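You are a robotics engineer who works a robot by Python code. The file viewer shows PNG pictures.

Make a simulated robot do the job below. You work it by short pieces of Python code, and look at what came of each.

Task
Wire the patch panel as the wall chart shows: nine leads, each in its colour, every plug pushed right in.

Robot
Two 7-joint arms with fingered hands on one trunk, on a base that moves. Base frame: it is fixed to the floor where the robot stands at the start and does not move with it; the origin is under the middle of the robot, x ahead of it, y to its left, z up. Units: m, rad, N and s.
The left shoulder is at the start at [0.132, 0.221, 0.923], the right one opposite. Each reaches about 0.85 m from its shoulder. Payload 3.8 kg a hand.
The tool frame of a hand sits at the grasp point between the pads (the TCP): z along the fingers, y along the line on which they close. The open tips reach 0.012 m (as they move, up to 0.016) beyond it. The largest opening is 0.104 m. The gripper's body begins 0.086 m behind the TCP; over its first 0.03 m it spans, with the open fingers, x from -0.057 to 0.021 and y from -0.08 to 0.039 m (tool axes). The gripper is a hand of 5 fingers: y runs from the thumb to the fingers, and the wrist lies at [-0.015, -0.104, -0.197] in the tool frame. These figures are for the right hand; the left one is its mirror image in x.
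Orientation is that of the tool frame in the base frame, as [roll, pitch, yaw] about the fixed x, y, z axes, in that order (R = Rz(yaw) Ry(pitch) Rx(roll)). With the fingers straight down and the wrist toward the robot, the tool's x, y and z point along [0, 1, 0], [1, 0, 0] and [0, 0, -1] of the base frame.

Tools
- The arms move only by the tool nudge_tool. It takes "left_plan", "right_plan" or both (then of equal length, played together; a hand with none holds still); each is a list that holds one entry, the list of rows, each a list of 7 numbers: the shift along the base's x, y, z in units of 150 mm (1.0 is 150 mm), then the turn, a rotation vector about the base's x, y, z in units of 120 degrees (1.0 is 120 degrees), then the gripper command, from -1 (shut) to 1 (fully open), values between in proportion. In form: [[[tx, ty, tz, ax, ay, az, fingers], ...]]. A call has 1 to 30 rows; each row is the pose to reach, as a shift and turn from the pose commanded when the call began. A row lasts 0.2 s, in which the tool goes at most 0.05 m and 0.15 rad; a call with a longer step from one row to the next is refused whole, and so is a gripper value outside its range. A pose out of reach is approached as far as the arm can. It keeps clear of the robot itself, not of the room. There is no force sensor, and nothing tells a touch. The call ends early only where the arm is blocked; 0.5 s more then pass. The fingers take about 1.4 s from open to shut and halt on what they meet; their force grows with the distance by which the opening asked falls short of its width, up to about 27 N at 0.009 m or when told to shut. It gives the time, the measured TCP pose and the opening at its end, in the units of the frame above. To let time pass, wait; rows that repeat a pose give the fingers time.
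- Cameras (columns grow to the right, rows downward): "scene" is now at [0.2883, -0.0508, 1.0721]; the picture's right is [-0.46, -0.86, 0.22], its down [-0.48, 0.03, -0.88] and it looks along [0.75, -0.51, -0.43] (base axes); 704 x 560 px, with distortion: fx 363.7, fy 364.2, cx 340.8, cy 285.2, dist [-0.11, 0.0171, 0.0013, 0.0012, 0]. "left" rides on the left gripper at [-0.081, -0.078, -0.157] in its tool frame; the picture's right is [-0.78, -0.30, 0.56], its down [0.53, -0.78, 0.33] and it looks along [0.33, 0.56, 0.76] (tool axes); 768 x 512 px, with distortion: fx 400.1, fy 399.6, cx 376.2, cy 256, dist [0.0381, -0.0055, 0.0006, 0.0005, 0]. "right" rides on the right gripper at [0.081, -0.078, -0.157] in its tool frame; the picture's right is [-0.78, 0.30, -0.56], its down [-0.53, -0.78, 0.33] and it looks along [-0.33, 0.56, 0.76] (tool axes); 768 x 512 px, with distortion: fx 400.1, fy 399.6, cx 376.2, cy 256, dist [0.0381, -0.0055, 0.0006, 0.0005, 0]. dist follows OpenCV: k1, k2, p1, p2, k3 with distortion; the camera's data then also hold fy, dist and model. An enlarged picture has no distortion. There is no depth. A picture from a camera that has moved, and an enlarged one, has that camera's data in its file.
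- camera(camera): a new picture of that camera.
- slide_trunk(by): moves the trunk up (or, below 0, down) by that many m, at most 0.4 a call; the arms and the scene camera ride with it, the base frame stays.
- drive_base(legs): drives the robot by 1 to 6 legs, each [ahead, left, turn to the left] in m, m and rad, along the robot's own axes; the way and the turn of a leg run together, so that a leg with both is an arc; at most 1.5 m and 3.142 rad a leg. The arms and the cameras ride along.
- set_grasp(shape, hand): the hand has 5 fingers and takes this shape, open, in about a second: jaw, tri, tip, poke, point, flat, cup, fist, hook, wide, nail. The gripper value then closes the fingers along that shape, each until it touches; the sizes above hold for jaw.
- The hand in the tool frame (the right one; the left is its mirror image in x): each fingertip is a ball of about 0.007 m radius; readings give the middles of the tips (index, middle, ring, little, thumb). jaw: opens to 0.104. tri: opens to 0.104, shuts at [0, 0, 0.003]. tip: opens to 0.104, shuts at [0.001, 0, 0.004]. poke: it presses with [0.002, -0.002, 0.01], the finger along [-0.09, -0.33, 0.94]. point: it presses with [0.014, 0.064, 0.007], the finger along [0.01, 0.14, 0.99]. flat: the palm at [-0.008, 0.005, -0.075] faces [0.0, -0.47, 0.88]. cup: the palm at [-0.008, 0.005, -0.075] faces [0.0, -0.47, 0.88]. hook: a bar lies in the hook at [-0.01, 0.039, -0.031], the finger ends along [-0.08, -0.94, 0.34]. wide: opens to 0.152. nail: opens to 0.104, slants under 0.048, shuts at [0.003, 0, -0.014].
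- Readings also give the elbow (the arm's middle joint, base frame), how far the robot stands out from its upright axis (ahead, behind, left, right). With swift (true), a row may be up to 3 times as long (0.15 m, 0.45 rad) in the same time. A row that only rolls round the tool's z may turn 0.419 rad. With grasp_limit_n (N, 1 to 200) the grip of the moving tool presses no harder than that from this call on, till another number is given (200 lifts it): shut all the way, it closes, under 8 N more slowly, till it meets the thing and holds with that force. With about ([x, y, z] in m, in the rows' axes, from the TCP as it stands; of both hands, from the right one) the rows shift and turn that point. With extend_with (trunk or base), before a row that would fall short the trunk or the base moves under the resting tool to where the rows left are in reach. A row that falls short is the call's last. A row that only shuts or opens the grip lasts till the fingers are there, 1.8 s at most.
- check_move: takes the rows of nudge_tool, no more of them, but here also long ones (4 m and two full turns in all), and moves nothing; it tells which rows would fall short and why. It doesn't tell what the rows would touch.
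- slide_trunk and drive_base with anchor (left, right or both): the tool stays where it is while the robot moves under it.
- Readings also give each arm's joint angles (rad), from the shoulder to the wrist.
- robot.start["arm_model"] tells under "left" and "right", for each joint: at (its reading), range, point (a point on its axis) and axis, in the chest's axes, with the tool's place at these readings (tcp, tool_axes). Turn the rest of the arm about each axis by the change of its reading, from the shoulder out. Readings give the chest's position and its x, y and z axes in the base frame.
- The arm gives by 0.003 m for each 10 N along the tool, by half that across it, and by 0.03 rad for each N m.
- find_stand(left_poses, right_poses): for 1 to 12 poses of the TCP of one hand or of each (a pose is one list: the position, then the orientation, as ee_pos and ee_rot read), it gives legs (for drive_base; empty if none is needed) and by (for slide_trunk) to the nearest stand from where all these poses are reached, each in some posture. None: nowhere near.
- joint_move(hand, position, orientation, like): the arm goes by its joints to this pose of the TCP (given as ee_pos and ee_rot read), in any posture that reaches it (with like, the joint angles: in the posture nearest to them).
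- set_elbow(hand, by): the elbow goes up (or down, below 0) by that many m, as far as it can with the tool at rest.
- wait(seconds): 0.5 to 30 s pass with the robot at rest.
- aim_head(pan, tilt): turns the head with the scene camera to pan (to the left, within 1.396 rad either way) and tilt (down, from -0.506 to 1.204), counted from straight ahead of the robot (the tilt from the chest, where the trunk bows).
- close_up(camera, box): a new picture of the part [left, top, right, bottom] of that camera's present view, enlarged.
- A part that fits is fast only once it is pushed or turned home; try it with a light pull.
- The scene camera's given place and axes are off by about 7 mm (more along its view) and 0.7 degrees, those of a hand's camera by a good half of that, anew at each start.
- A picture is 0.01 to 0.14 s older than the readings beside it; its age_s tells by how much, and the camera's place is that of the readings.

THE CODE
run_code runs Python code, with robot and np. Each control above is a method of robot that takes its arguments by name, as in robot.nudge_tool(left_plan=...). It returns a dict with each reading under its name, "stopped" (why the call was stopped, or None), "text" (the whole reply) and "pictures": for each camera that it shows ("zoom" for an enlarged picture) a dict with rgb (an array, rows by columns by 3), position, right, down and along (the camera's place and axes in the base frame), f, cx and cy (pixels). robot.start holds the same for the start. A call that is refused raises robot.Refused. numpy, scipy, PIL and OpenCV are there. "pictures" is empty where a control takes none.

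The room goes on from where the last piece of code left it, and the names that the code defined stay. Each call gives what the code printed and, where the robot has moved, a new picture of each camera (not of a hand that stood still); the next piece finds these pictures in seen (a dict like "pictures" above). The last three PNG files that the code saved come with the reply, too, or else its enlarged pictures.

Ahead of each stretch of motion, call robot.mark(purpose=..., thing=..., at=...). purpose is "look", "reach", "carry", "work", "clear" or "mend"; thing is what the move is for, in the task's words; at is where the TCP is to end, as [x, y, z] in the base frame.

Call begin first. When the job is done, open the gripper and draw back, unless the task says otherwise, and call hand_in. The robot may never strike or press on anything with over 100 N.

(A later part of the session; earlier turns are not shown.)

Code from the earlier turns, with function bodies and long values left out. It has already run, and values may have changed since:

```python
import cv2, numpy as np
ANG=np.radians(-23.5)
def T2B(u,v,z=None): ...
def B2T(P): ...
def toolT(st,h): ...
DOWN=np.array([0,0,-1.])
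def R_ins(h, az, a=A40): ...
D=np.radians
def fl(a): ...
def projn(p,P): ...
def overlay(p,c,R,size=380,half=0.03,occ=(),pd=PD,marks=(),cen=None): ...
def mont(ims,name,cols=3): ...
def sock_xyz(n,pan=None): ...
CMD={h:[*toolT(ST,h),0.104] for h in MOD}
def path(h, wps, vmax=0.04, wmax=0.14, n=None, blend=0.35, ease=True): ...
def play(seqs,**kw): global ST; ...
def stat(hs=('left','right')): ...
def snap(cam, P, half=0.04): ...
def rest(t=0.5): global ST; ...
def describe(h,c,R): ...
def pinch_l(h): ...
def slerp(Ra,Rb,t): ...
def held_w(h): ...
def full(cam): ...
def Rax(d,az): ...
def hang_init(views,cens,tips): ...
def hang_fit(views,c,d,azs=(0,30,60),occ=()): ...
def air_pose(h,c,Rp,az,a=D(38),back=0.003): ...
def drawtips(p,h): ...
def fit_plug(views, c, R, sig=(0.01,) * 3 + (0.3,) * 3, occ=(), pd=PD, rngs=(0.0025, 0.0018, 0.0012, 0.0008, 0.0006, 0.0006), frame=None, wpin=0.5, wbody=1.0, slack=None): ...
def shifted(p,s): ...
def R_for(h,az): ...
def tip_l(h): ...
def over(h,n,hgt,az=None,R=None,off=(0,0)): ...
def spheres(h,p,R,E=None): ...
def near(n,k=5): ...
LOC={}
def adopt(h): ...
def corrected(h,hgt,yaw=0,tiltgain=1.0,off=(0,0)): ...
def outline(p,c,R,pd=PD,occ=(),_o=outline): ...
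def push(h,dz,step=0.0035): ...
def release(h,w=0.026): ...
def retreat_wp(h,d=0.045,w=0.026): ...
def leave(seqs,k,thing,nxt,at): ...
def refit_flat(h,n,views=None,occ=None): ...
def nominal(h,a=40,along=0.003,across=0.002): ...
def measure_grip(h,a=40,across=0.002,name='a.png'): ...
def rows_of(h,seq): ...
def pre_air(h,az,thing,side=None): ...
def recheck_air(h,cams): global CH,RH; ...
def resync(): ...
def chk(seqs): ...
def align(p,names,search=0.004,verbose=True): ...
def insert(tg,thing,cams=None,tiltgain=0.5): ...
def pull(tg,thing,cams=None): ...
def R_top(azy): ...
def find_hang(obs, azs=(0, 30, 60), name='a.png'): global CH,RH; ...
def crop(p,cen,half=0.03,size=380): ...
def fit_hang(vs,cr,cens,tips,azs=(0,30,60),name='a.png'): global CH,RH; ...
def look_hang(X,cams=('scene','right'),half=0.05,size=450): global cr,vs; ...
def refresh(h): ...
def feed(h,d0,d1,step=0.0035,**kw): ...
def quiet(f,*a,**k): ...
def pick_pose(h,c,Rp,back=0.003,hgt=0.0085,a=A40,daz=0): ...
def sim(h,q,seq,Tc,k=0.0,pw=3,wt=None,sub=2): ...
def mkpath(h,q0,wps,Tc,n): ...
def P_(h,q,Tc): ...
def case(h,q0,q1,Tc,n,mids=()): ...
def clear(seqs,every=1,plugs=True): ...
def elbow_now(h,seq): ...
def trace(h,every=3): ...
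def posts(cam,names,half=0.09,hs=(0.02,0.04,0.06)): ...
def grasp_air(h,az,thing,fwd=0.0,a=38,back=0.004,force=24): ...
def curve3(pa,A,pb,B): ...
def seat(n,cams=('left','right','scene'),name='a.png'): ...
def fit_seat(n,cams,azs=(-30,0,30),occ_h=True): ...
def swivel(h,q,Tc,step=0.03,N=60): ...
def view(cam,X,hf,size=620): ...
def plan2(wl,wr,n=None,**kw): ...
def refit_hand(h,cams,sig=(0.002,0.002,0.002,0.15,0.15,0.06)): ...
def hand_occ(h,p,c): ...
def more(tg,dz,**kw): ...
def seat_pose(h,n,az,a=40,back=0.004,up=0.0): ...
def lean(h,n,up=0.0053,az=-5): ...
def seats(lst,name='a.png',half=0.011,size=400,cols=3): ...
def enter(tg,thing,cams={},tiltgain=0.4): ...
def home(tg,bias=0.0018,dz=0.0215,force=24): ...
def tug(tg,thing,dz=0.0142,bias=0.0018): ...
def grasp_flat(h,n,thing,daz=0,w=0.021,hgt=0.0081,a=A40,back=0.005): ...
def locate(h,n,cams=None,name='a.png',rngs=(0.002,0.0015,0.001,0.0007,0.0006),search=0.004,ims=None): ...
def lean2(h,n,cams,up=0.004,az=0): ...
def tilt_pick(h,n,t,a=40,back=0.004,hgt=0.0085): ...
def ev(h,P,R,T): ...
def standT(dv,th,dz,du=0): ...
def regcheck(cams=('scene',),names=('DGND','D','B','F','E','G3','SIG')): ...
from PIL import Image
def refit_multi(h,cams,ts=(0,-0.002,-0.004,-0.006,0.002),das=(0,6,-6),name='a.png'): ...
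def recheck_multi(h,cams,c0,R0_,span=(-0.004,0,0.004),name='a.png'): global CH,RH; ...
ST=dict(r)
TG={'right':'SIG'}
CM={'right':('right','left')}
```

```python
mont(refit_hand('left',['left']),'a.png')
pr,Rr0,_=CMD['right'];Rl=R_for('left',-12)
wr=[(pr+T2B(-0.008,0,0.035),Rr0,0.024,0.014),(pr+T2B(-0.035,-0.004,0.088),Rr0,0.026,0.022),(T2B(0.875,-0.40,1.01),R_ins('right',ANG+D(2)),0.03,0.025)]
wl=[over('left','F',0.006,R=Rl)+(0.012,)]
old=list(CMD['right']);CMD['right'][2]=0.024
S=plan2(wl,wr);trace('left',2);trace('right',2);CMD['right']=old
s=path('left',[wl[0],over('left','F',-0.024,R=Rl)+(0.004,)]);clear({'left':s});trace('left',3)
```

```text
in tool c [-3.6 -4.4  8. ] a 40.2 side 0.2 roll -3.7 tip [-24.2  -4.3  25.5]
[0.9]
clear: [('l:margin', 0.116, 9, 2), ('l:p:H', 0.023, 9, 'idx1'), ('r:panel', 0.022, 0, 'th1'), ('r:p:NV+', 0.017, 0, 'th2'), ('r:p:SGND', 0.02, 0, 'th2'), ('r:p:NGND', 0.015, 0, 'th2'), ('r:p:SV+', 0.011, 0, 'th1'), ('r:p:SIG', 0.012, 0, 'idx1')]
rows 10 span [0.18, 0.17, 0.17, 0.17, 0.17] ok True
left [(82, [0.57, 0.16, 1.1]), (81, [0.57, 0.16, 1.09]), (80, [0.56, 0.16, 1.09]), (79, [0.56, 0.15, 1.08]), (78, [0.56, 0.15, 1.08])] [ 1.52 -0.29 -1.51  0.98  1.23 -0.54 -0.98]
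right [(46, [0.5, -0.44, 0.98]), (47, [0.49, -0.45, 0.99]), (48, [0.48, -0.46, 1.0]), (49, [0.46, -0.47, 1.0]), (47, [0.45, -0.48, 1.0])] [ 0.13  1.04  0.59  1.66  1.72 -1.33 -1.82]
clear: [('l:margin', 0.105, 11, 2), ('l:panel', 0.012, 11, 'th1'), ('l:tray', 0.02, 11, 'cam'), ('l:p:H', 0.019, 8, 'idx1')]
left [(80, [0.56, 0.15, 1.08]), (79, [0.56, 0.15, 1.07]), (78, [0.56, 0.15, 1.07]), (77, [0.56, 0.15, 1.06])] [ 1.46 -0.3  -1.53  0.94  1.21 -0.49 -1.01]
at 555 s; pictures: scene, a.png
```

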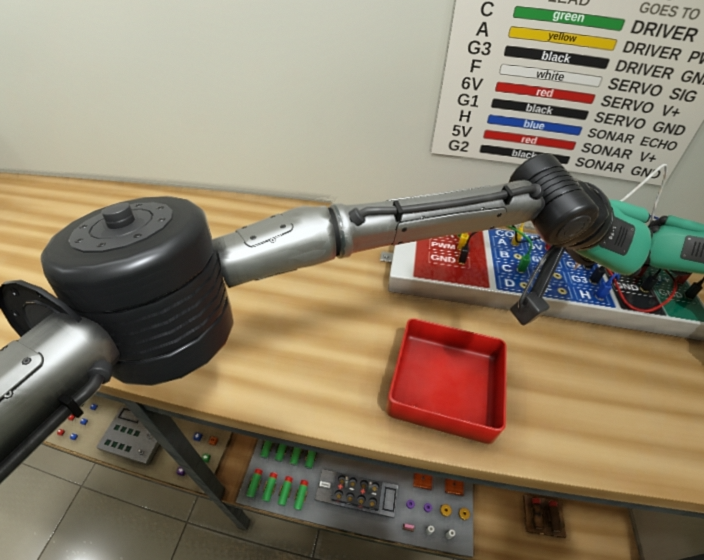

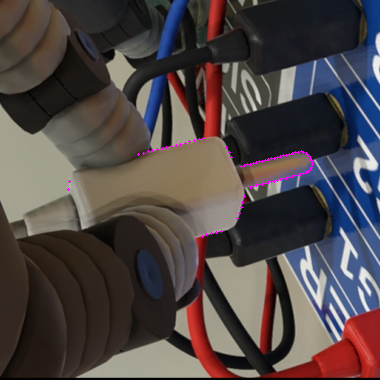

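```python
robot.mark(purpose='clear',thing='white plug in SERVO SIG',at=fl(wr[-1][0]))
play({'right':release('right',0.024)},grasp_limit_n=20)
robot.mark(purpose='carry',thing='white plug to F',at=fl(wl[-1][0]))
play(S);rest();stat()
quiet(locate,'left','F',cams=('left','right','scene'))
```

```text
left tcp [ 0.8677 -0.2494  0.9265] err [ 0.3 -1.   0.7] [ 1. -3. -4.] gap 0.0063 tips [-0.0008, 0.0086, 0.0042] [-0.0016, -0.0122, 0.0027] q [ 1.53 -0.28 -1.53  0.98  1.25 -0.52 -0.97] E [0.564 0.151 1.081]
right tcp [ 0.8732 -0.401   1.0082] err [-2.  -0.2 -1.8] [ 1.  2. -2.] gap 0.0298 tips [0.0001, 0.0218, 0.004] [0.0006, -0.0234, 0.0031] q [ 0.11  1.04  0.6   1.67  1.73 -1.31 -1.82] E [ 0.443 -0.477  0.998]
left F tip-socket mm [ 1.17 -2.32  3.88] tilt deg [-1.   1.7] inl [0.86, 0.64, 0.68] moved [ 1.  -2.3 -2.8]
at 559 s; pictures: scene, right, left, a.png
```

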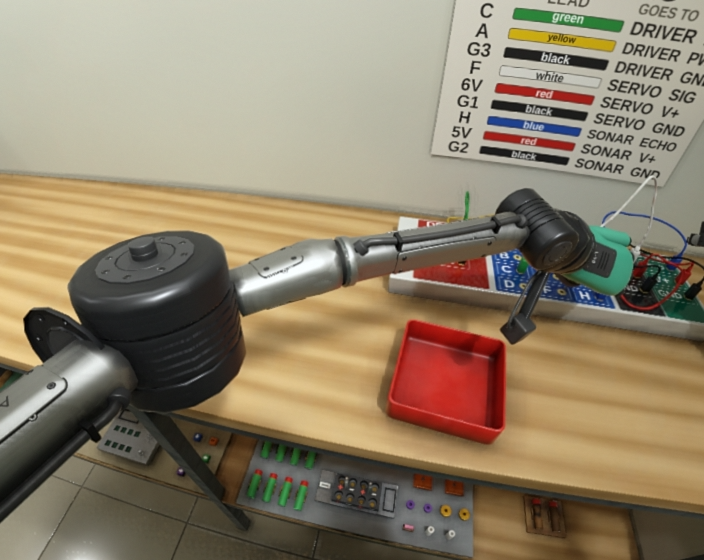

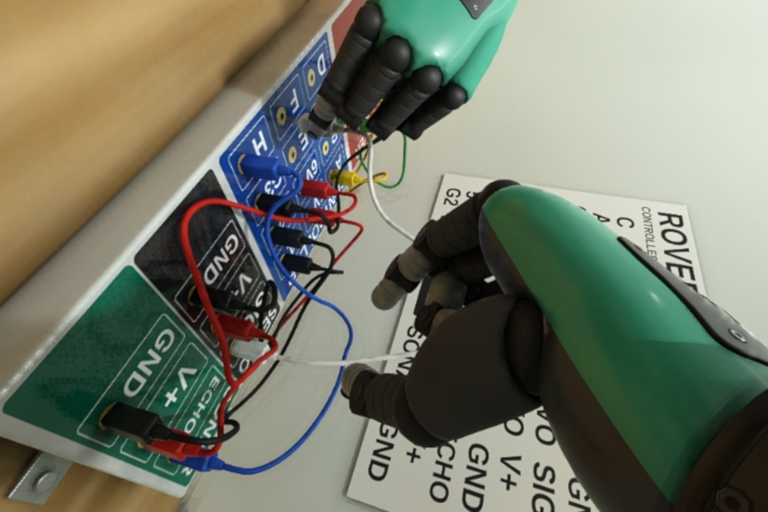

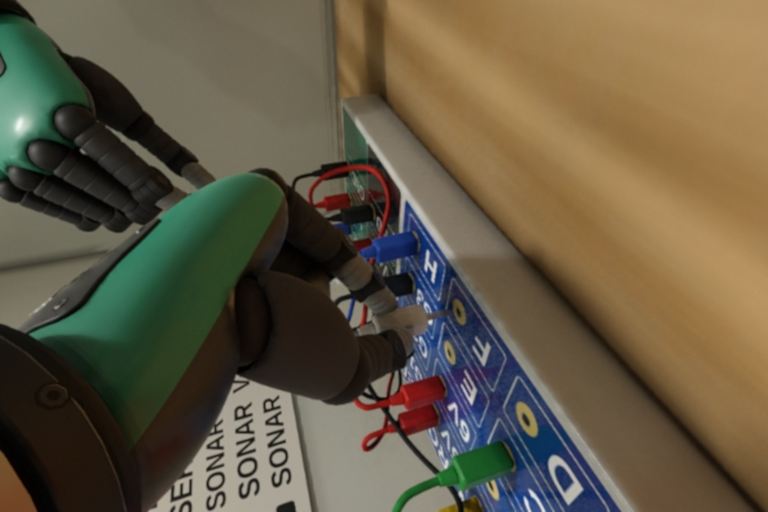

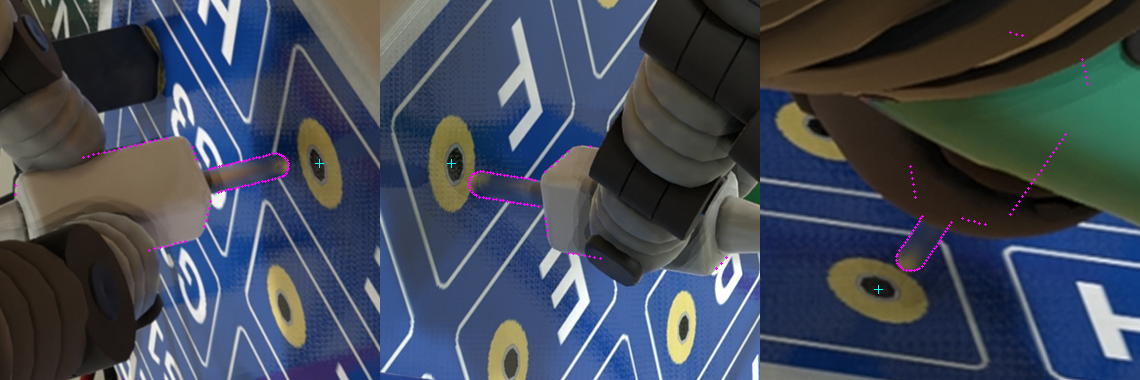

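```python
TG={'left':'F'};CM={'left':('left','right','scene')}
adopt('left');play({'left':path('left',[corrected('left',0.0025,tiltgain=0.6)],n=2)})
off,tilt=quiet(locate,'left','F',cams=CM['left'])
if np.linalg.norm(off[:2])<0.002 and np.linalg.norm(tilt)<4:
    if quiet(enter,TG,'white plug in F',CM,tiltgain=0.5): home(TG)
```

```text
left F tip-socket mm [-3.87  1.31  1.18] tilt deg [-0.5  0.1] inl [0.77, 0.66, 0.56] moved [-3.2  1.7 -0.1]
at 560 s; pictures: scene, left, a.png
```

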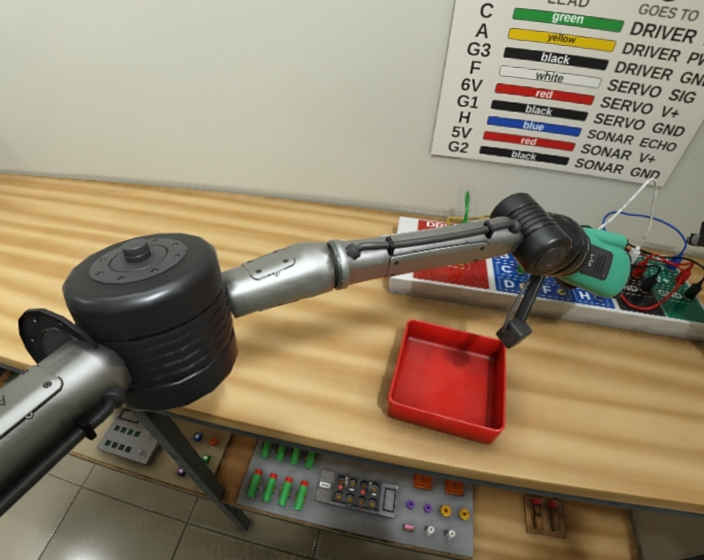

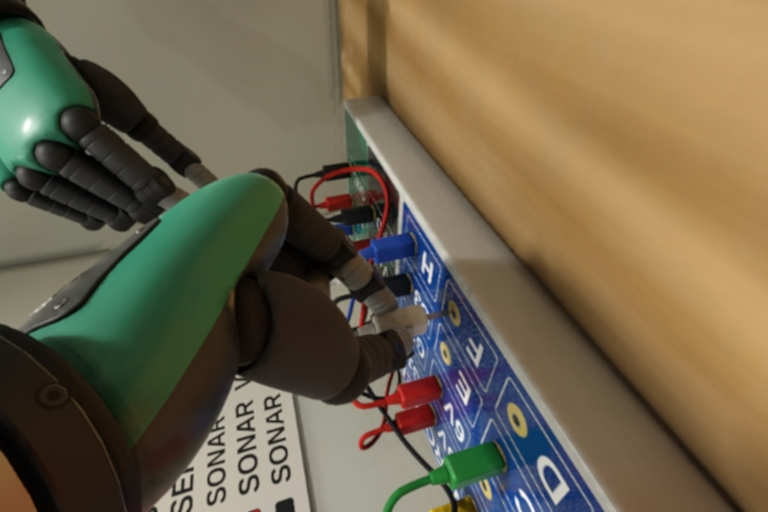

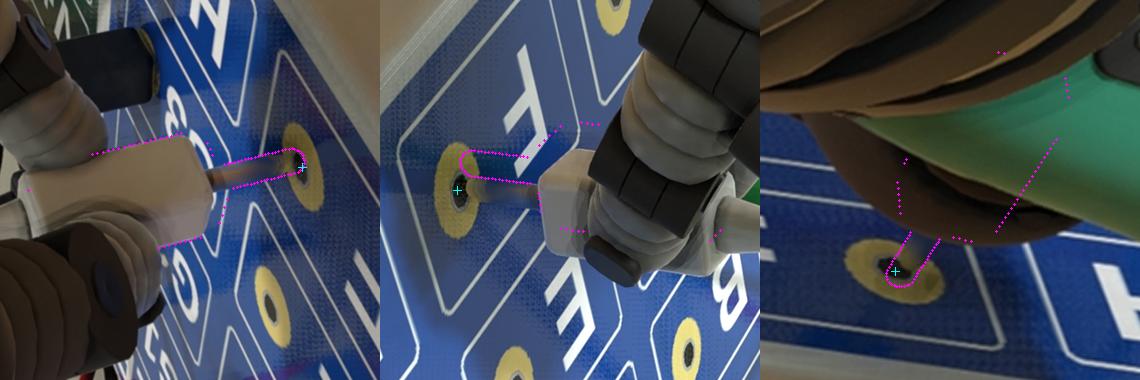

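```python
def relocate(h,n,ts=(0,-0.001,0.001,-0.002),name='a.png'):
    _,_,_,views=LOC[h];c,R=held_w(h);X=sock_xyz(n);cand=[]
    for t in ts:
        for du,dv in ((0,0),(0.001,0),(-0.001,0),(0,0.001),(0,-0.001)):
            c2,R2,inl=fit_plug(views,c+t*R[:,2]+T2B(du,dv,0),R,(0.001,0.001,0.001,0.04,0.04,0.04),rngs=(0.0012,0.0008,0.0006),slack=[0.0002]*len(views));cand.append((sum(inl),c2,R2,inl,dict(fit_plug.shift)))
    _,c2,R2,inl,sh=max(cand,key=lambda o:o[0]);tip=c2+0.027*R2[:,2];off=B2T(tip-X);tilt=np.degrees(B2T(R2[:,2])[:2])
    print(h,n,'tip-socket mm',np.round(off*1000,2),'tilt',np.round(tilt,1),inl,'moved',np.round(B2T(c2-c)*1000,1));LOC[h]=(n,c2,R2,views)
    mont([overlay(shifted(q,sh.get(i,(0,0))),c2,R2,380,0.027,occ=q['occ'],marks=[X],cen=(X+c2-0.008*R2[:,2])/2) for i,q in enumerate(views)],name);return off,tilt
off,tilt=relocate('left','F')
```

```text
left F tip-socket mm [-1.15 -0.52  2.1 ] tilt [-1.2  0.8] [0.83, 0.77, 0.71] moved [-0.2 -0.5  0.8]
at 560 s; pictures: a.png
```

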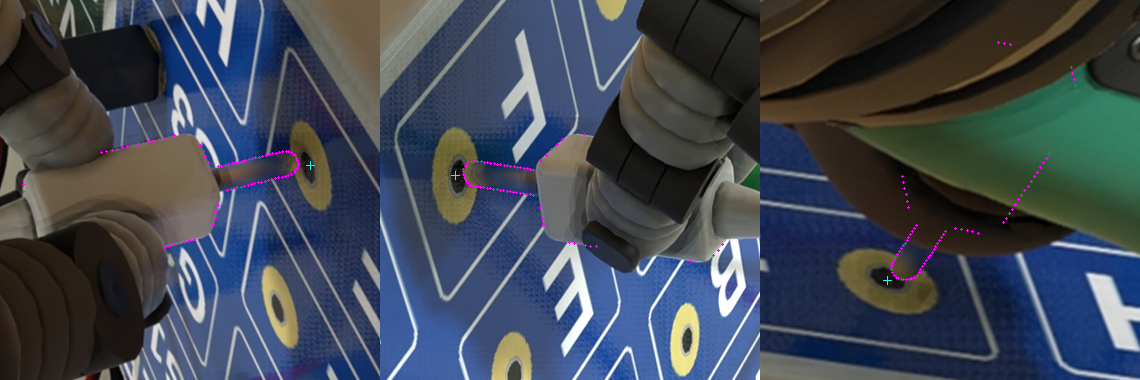

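```python
ok=quiet(enter,TG,'white plug in F',CM,tiltgain=0.5)
off,tilt=relocate('left','F',name='b.png');enter.tilt['left']=tilt
```

```text
left F tip-socket mm [-3.24  2.65 -3.75] tilt deg [-6.8  4.4] inl [0.8, 0.58, 0.58] moved [1.9 0.5 0. ]
NOT ENTERED
left F tip-socket mm [ 0.1  -0.05 -3.72] tilt [-0.5  0.3] [0.81, 0.66, 0.57] moved [ 2.2 -0.3  0.3]
at 561 s; pictures: scene, left, a.png, b.png
```

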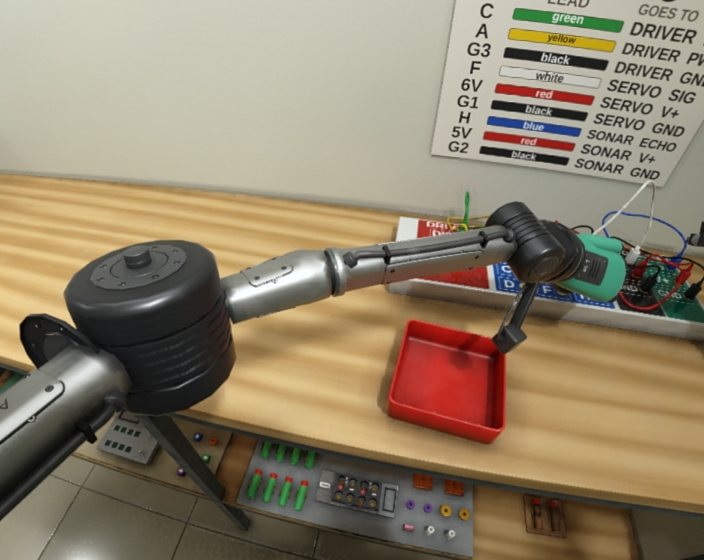

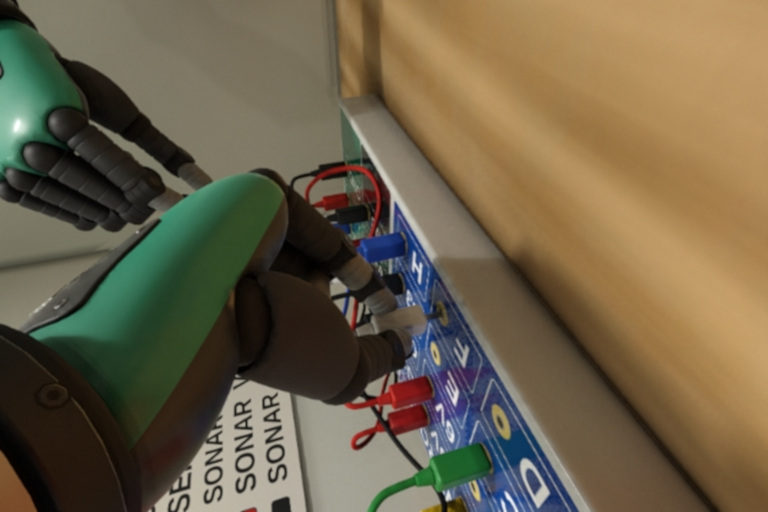

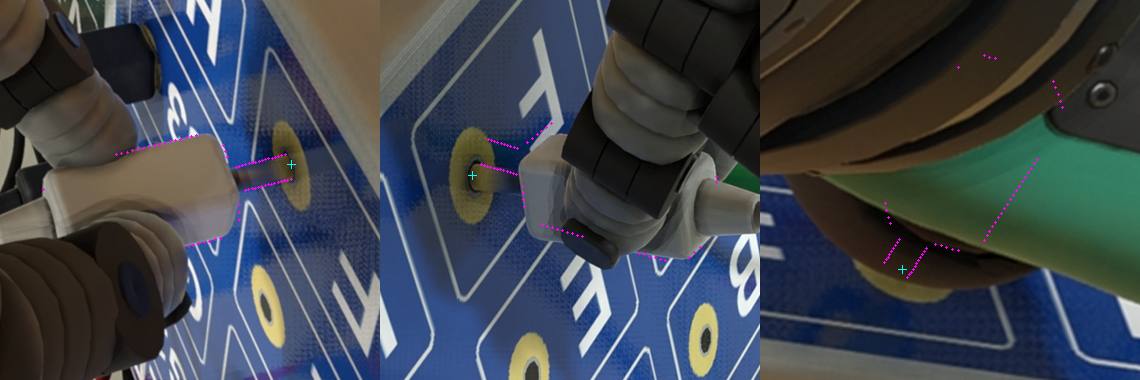

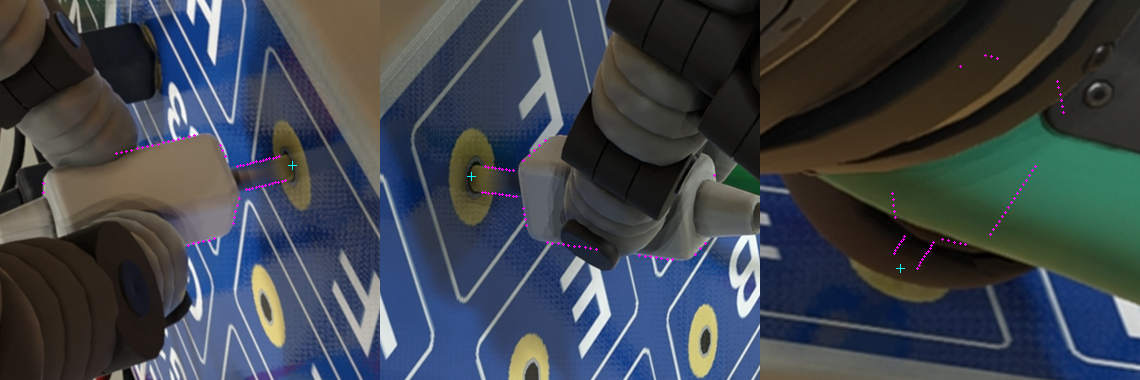

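```python
robot.mark(purpose='work',thing='white plug in F',at=fl(toolT(ST,'left')[0]+DOWN*0.011))
home(TG)
seats([('left','F'),('right','F')],'a.png',cols=2)
```

```text
left tcp [ 0.8645 -0.2442  0.9051] err [-2.3 -0.4  9.9] [-15.  -6.  -2.] gap 0.0047 tips [-0.0006, 0.0099, 0.0038] [0.0012, -0.0107, 0.0013] q [ 1.47 -0.25 -1.56  1.01  1.17 -0.44 -0.94] E [0.563 0.163 1.064]
at 563 s; pictures: scene, left, b.png, a.png
```

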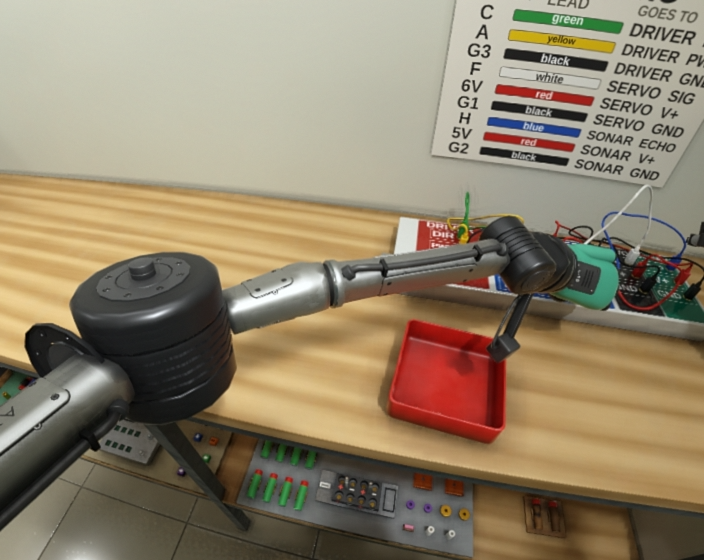

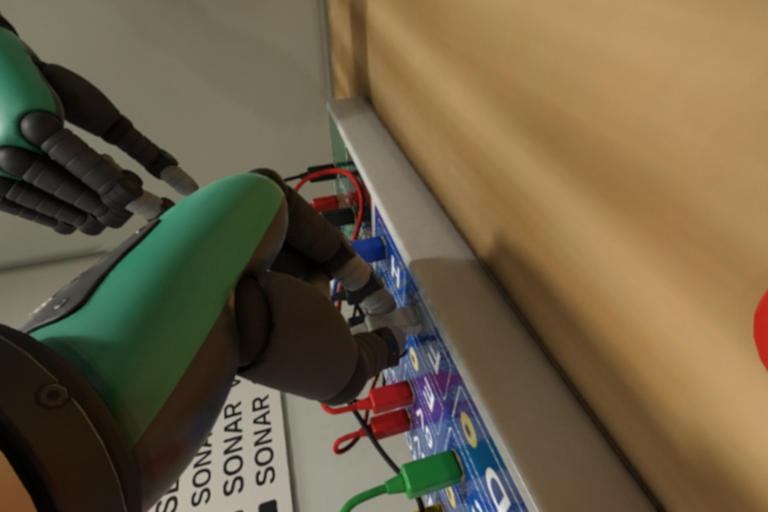

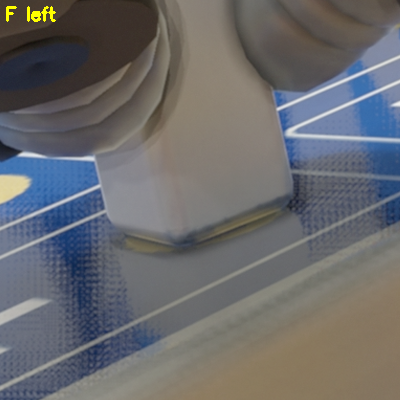

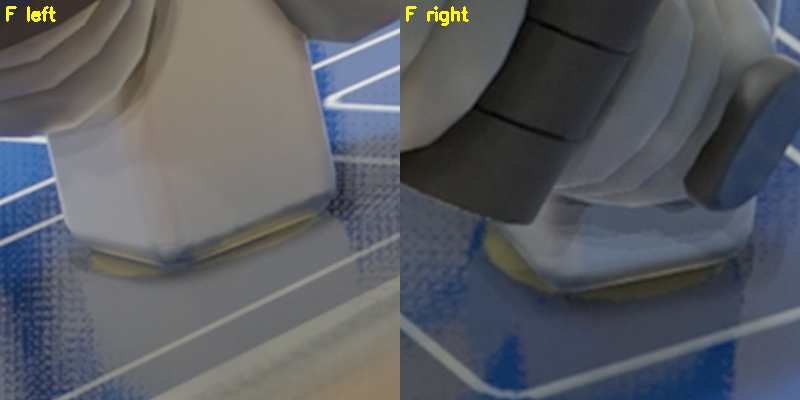

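```python
tug(TG,'white plug in F',dz=0.0128)
```

```text
left tcp [ 0.866  -0.2442  0.9078] err [-0.1  0.  -0.2] [ 2.  0. -1.] gap 0.0047 tips [-0.0008, 0.008, 0.0028] [-0.0005, -0.0107, 0.0024] q [ 1.5  -0.25 -1.57  1.02  1.2  -0.45 -0.93] E [0.563 0.162 1.07 ]
at 564 s; pictures: scene, a.png
```

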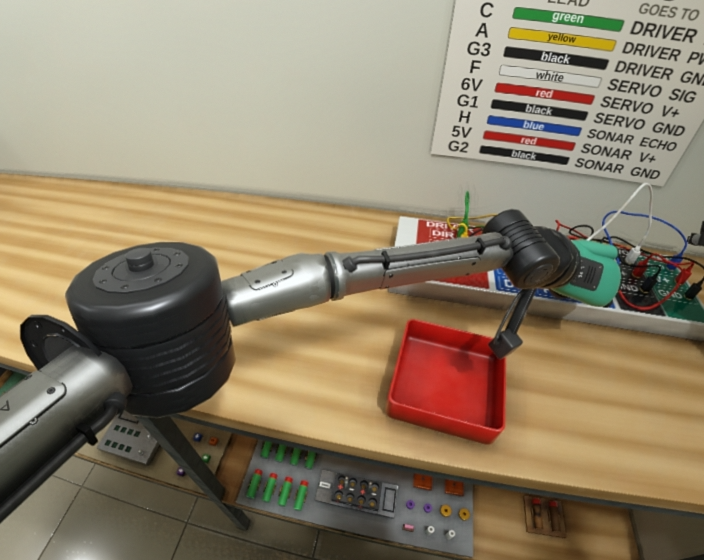

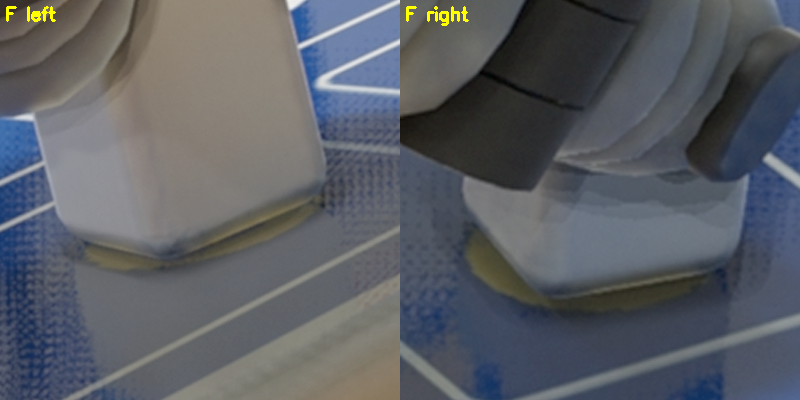

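```python
seats([('right',n) for n in ('NGND','NV+','ECHO','SGND','SV+','SIG','H','G3','G2','G1','6V','5V')],'a.png',size=330,cols=4)
pl,Rl0,_=CMD['left'];pr,Rr0,_=CMD['right']
wl=[retreat_wp('left',0.045,0.026),(T2B(0.79,-0.14,1.0),R_ins('left',ANG+D(-8)),0.04),(T2B(0.77,0.02,1.03),R_ins('left',ANG+D(-5)),0.06,0.03)]
wr=[(T2B(0.79,-0.36,1.06),R_ins('right',ANG+D(5)),0.06,0.02)]
old=list(CMD['left']);CMD['left'][2]=0.026
S=plan2(wl,wr);trace('left',2);trace('right',2);CMD['left']=old
```

```text
clear: [('l:margin', 0.173, 0, 2), ('l:p:F', 0.019, 0, 'th1')]
rows 13 span [0.18, 0.18, 0.21, 0.25, 0.3, 0.35, 0.38] ok True
left [(81, [0.56, 0.17, 1.07]), (81, [0.57, 0.2, 1.08]), (81, [0.57, 0.25, 1.09]), (81, [0.55, 0.3, 1.1]), (82, [0.53, 0.35, 1.11]), (82, [0.5, 0.39, 1.11]), (82, [0.48, 0.42, 1.11])] [ 1.62  0.71 -1.35  2.07  1.22 -0.76 -0.7 ]
right [(48, [0.44, -0.48, 1.0]), (46, [0.44, -0.48, 0.99]), (45, [0.43, -0.48, 0.99]), (44, [0.43, -0.48, 0.99]), (42, [0.42, -0.48, 0.98]), (41, [0.42, -0.47, 0.98]), (40, [0.41, -0.47, 0.98])] [-0.01  0.94  0.89  2.    1.75 -1.49 -1.62]
at 564 s; pictures: scene, a.png
```

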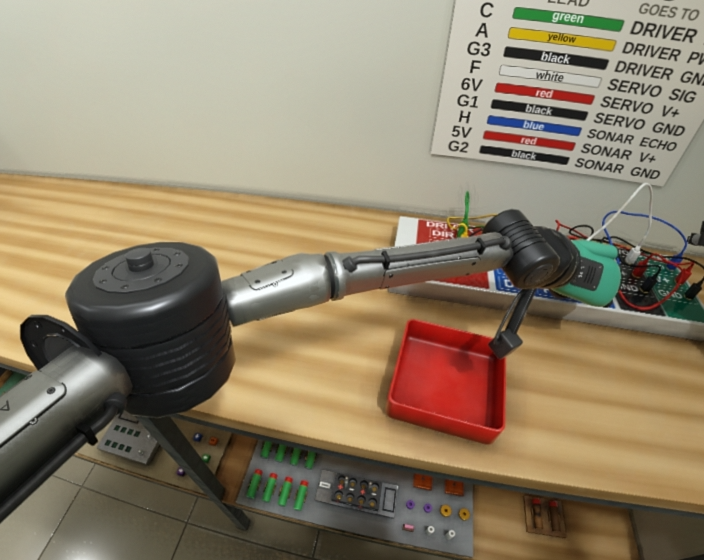

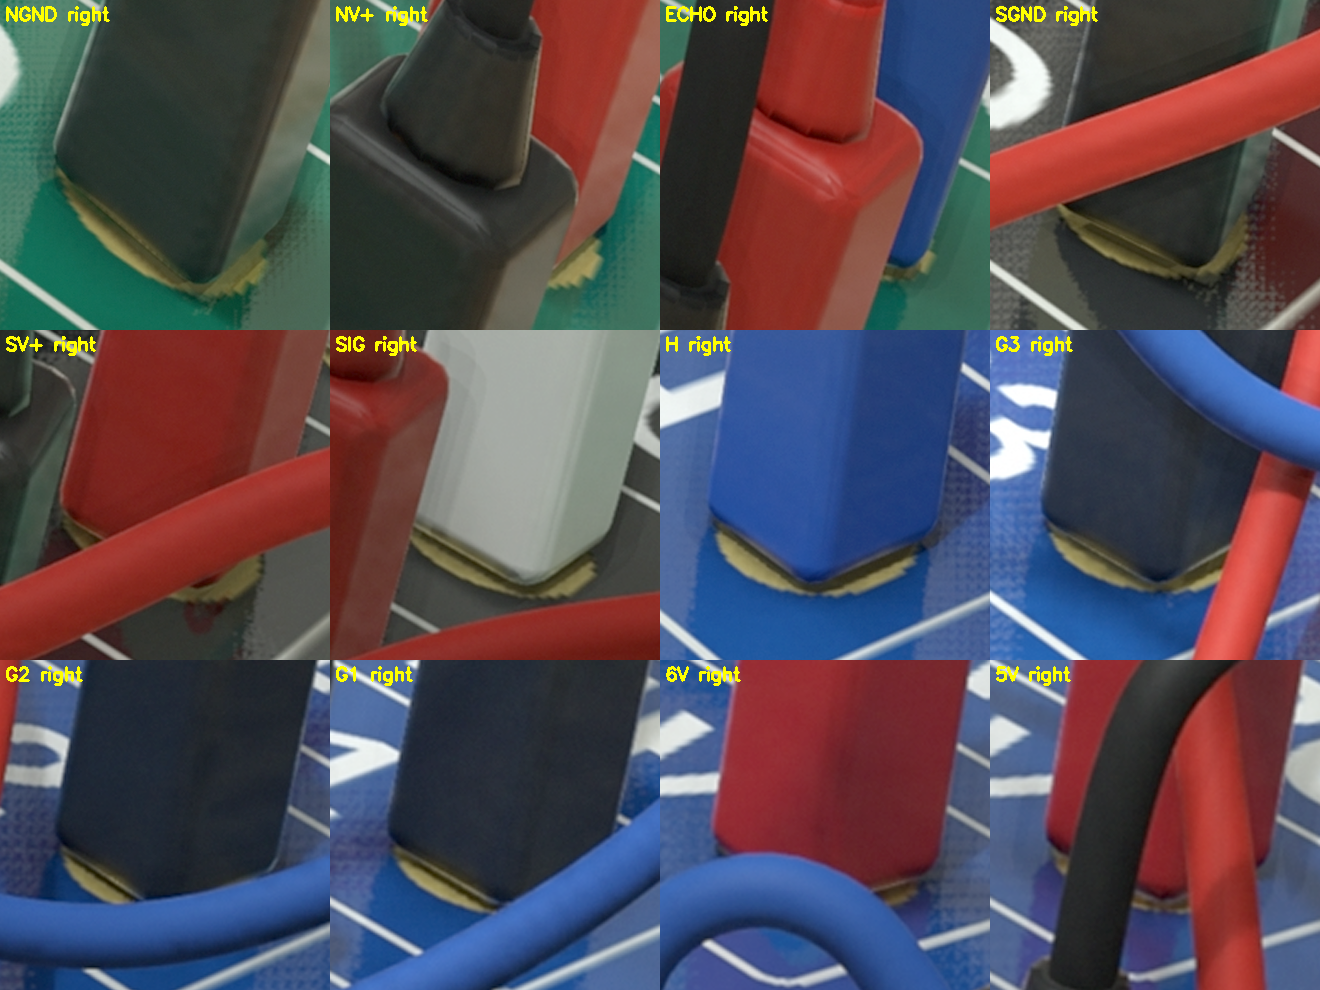

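```python
robot.mark(purpose='clear',thing='white plug in F',at=fl(wl[-1][0]))
play({'left':release('left')},grasp_limit_n=20)
play(S);rest();stat()
ALL=['DIR','PWM','DGND','A','C','5V','6V','F','G1','G2','G3','H','SIG','SV+','SGND','ECHO','NV+','NGND']
seats([('scene',n) for n in ALL],'a.png',size=260,cols=6)
seats([('left',n) for n in ALL],'b.png',size=260,cols=6)
seats([('right',n) for n in ALL],'c.png',size=260,cols=6)
```

```text
left tcp [0.7694 0.019  1.0299] err [-0.9 -0.7 -0.1] [ 4. -3.  1.] gap 0.061 tips [-0.0003, 0.0368, 0.0043] [0.0006, -0.0375, 0.0031] q [ 1.66  0.71 -1.39  2.08  1.22 -0.74 -0.68] E [0.48  0.418 1.12 ]
right tcp [ 0.789  -0.36    1.0598] err [-0.9  0.4 -0.2] [ 0.  6. -6.] gap 0.0585 tips [-0.0004, 0.0356, 0.0044] [0.0, -0.039, 0.0025] q [-0.03  0.94  0.9   2.01  1.75 -1.49 -1.62] E [ 0.41  -0.473  0.979]
at 569 s; pictures: scene, right, left, a.png, b.png, c.png
```

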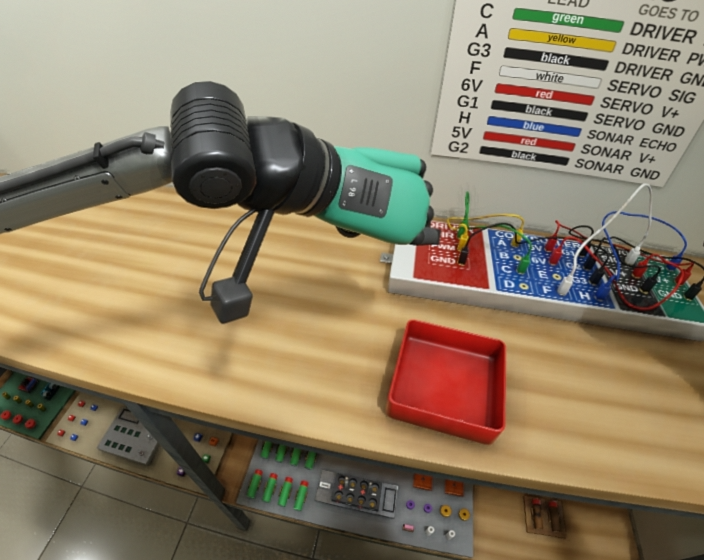

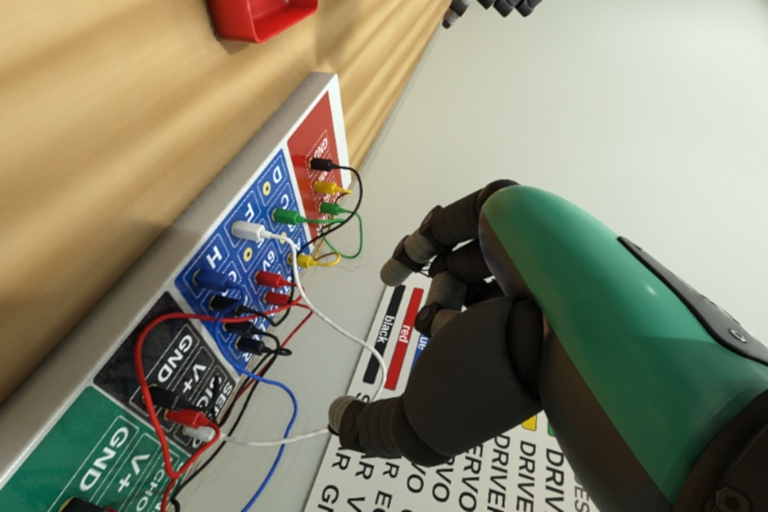

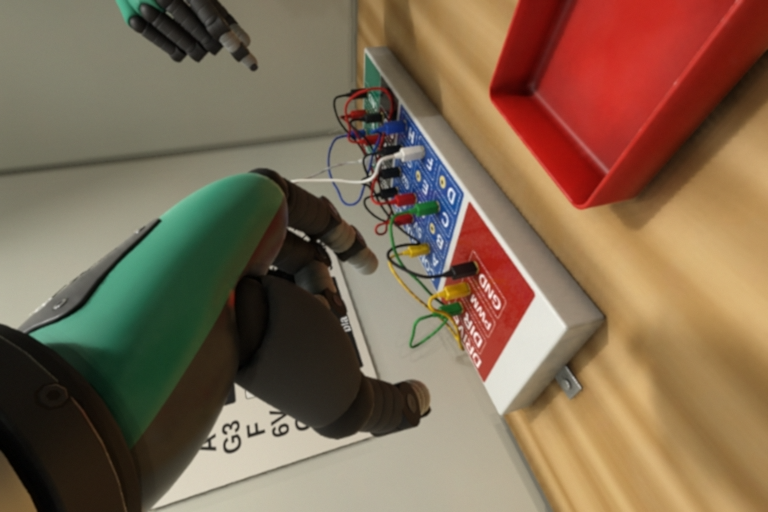

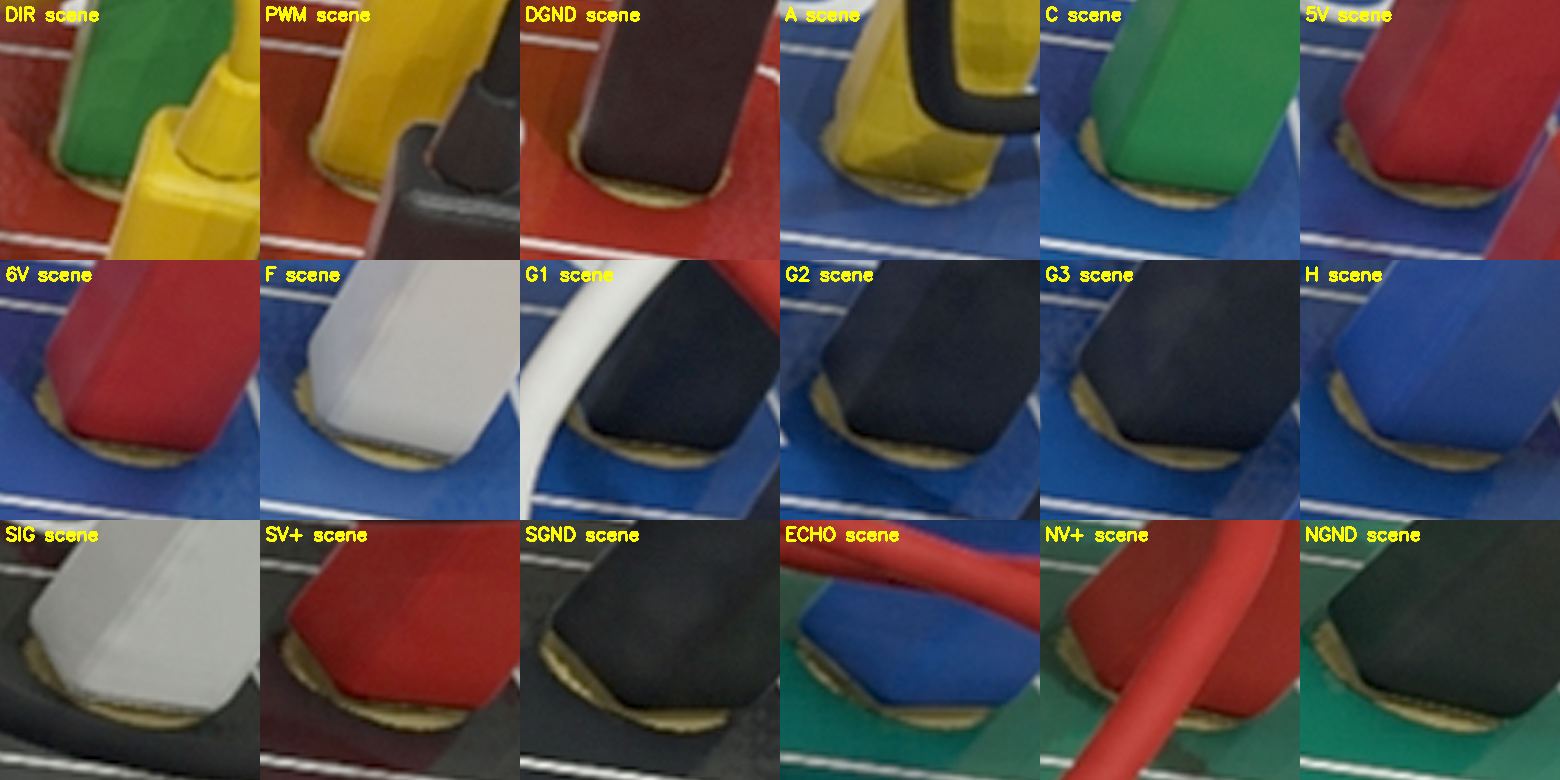

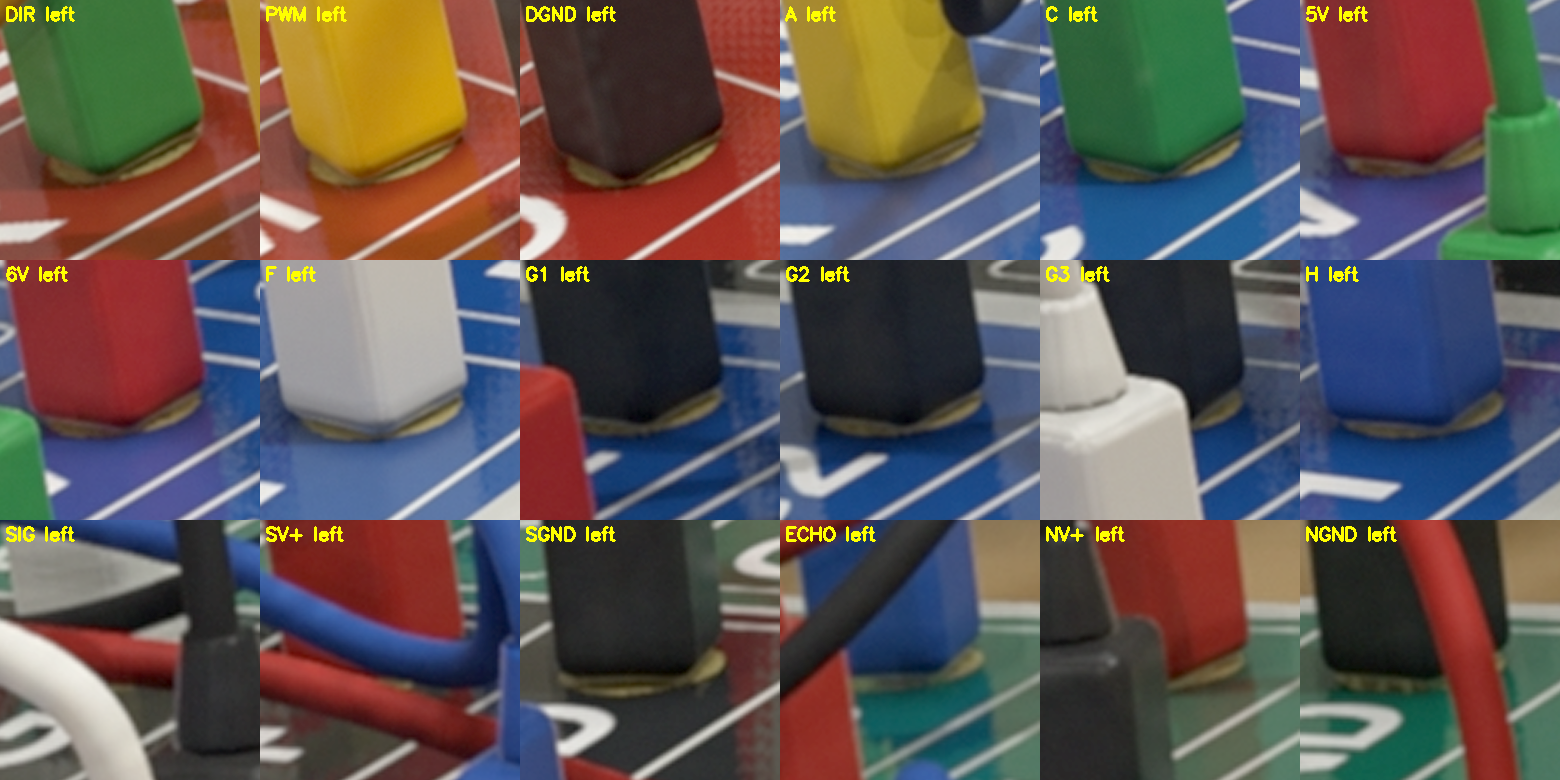

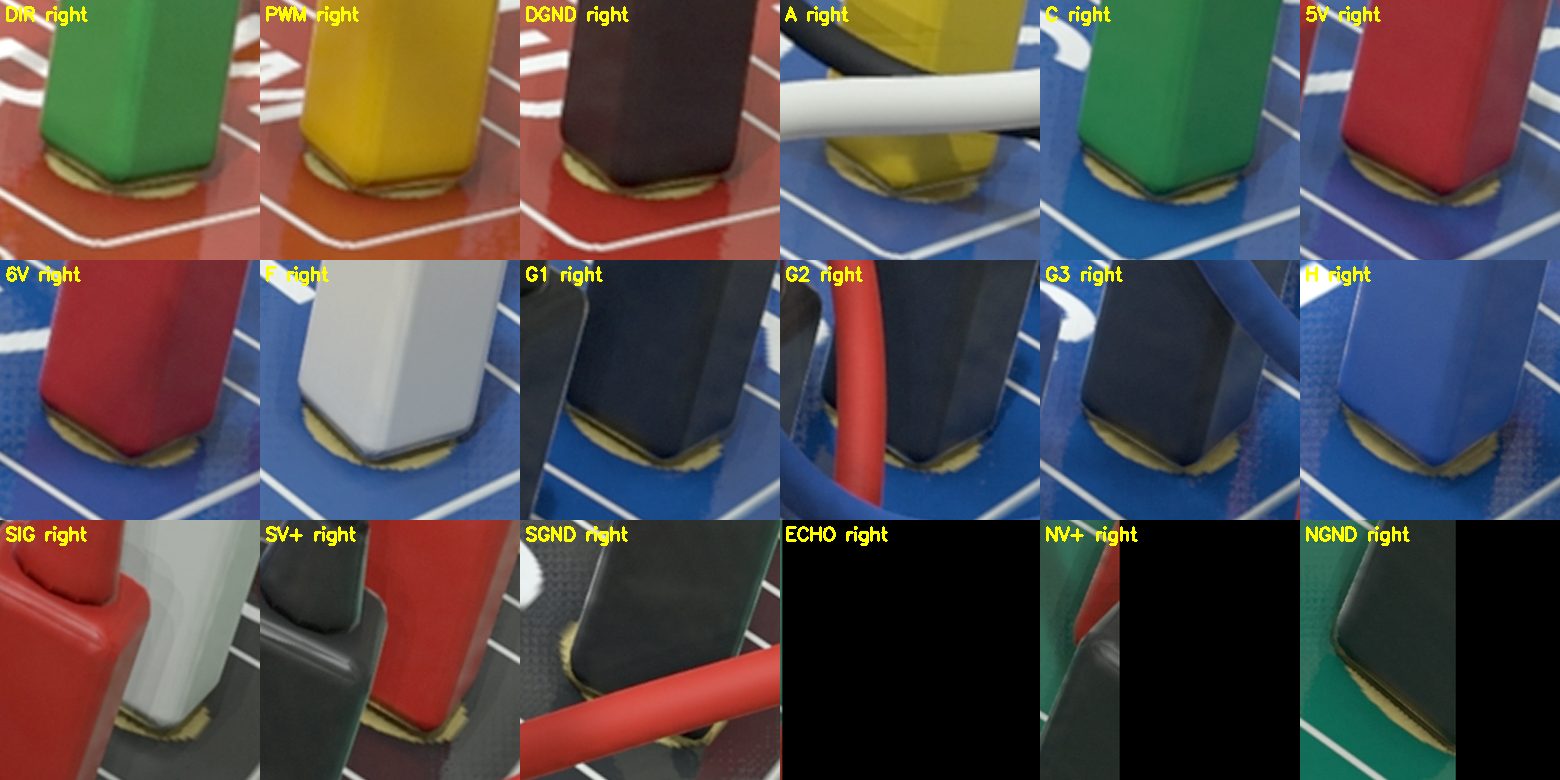

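```python
def height(n):
    X=sock_xyz(n);c0=X+[0,0,0.0133];V=[]
    for cam in ('scene','left','right'):
        p=full(cam);u=projn(p,np.array([X,X+[0,0,0.03]]));H,W=p['rgb'].shape[:2]
        if u.min()<8 or u[:,0].max()>W-8 or u[:,1].max()>H-8: continue
        z=snap(cam,c0,0.03);q=align(z,near(n),0.004,verbose=False)
        if q is None: continue
        q['occ']=[];V.append(q)
    if not V: return n,None
    out=[]
    for az in (-20,-8,4,16):
        for up in (0,0.0015):
            cc,R,inl=fit_plug(V,c0+[0,0,up],Rax(DOWN,ANG+D(az)),(0.0004,0.0004,0.0015,0.02,0.02,0.15),rngs=(0.0015,0.001,0.0007),wpin=0.0,slack=[0.0001]*len(V));out.append((sum(inl),cc,inl))
    _,cc,inl=max(out,key=lambda o:o[0]);return n,round((cc-X)[2]*1000-13.3,2),inl
for n in ALL:
    try: print(height(n))
    except Exception as e: print(n,'err',e)
Image.fromarray(robot.close_up(camera='scene',box=[400,160,704,345])['pictures']['zoom']['rgb']).save('s.png')
Image.fromarray(np.ascontiguousarray(np.rot90(robot.close_up(camera='right',box=[40,130,420,512])['pictures']['zoom']['rgb'],1))).save('r.png')
Image.fromarray(robot.close_up(camera='scene',box=[430,0,704,200])['pictures']['zoom']['rgb']).save('c.png')
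```

```text
('DIR', np.float64(0.09), [0.76, 0.95])
('PWM', np.float64(-0.28), [0.77, 0.8, 0.92])
('DGND', np.float64(-0.04), [0.92, 0.94])
('A', np.float64(-0.15), [0.77, 0.64, 0.76])
('C', np.float64(-0.15), [0.97, 0.91, 0.84])
('5V', np.float64(-1.65), [0.87, 0.55, 0.76])
('6V', np.float64(-0.16), [1.0, 0.95, 0.97])
('F', np.float64(0.1), [0.95, 0.78, 0.91])
('G1', np.float64(-0.28), [0.56, 0.81, 0.71])
('G2', np.float64(-1.8), [0.87, 0.9, 0.53])
('G3', np.float64(0.03), [0.97, 0.67, 0.81])
('H', np.float64(0.0), [0.88, 1.0, 0.91])
('SIG', np.float64(0.59), [0.81, 0.53, 0.77])
('SV+', np.float64(1.15), [0.96, 0.74, 0.61])
('SGND', np.float64(0.41), [0.85, 1.0])
('ECHO', np.float64(0.44), [0.79, 0.71])
('NV+', np.float64(0.14), [0.93, 0.65])
('NGND', np.float64(0.5), [0.92])
at 569 s; pictures: s.png, r.png, c.png
```

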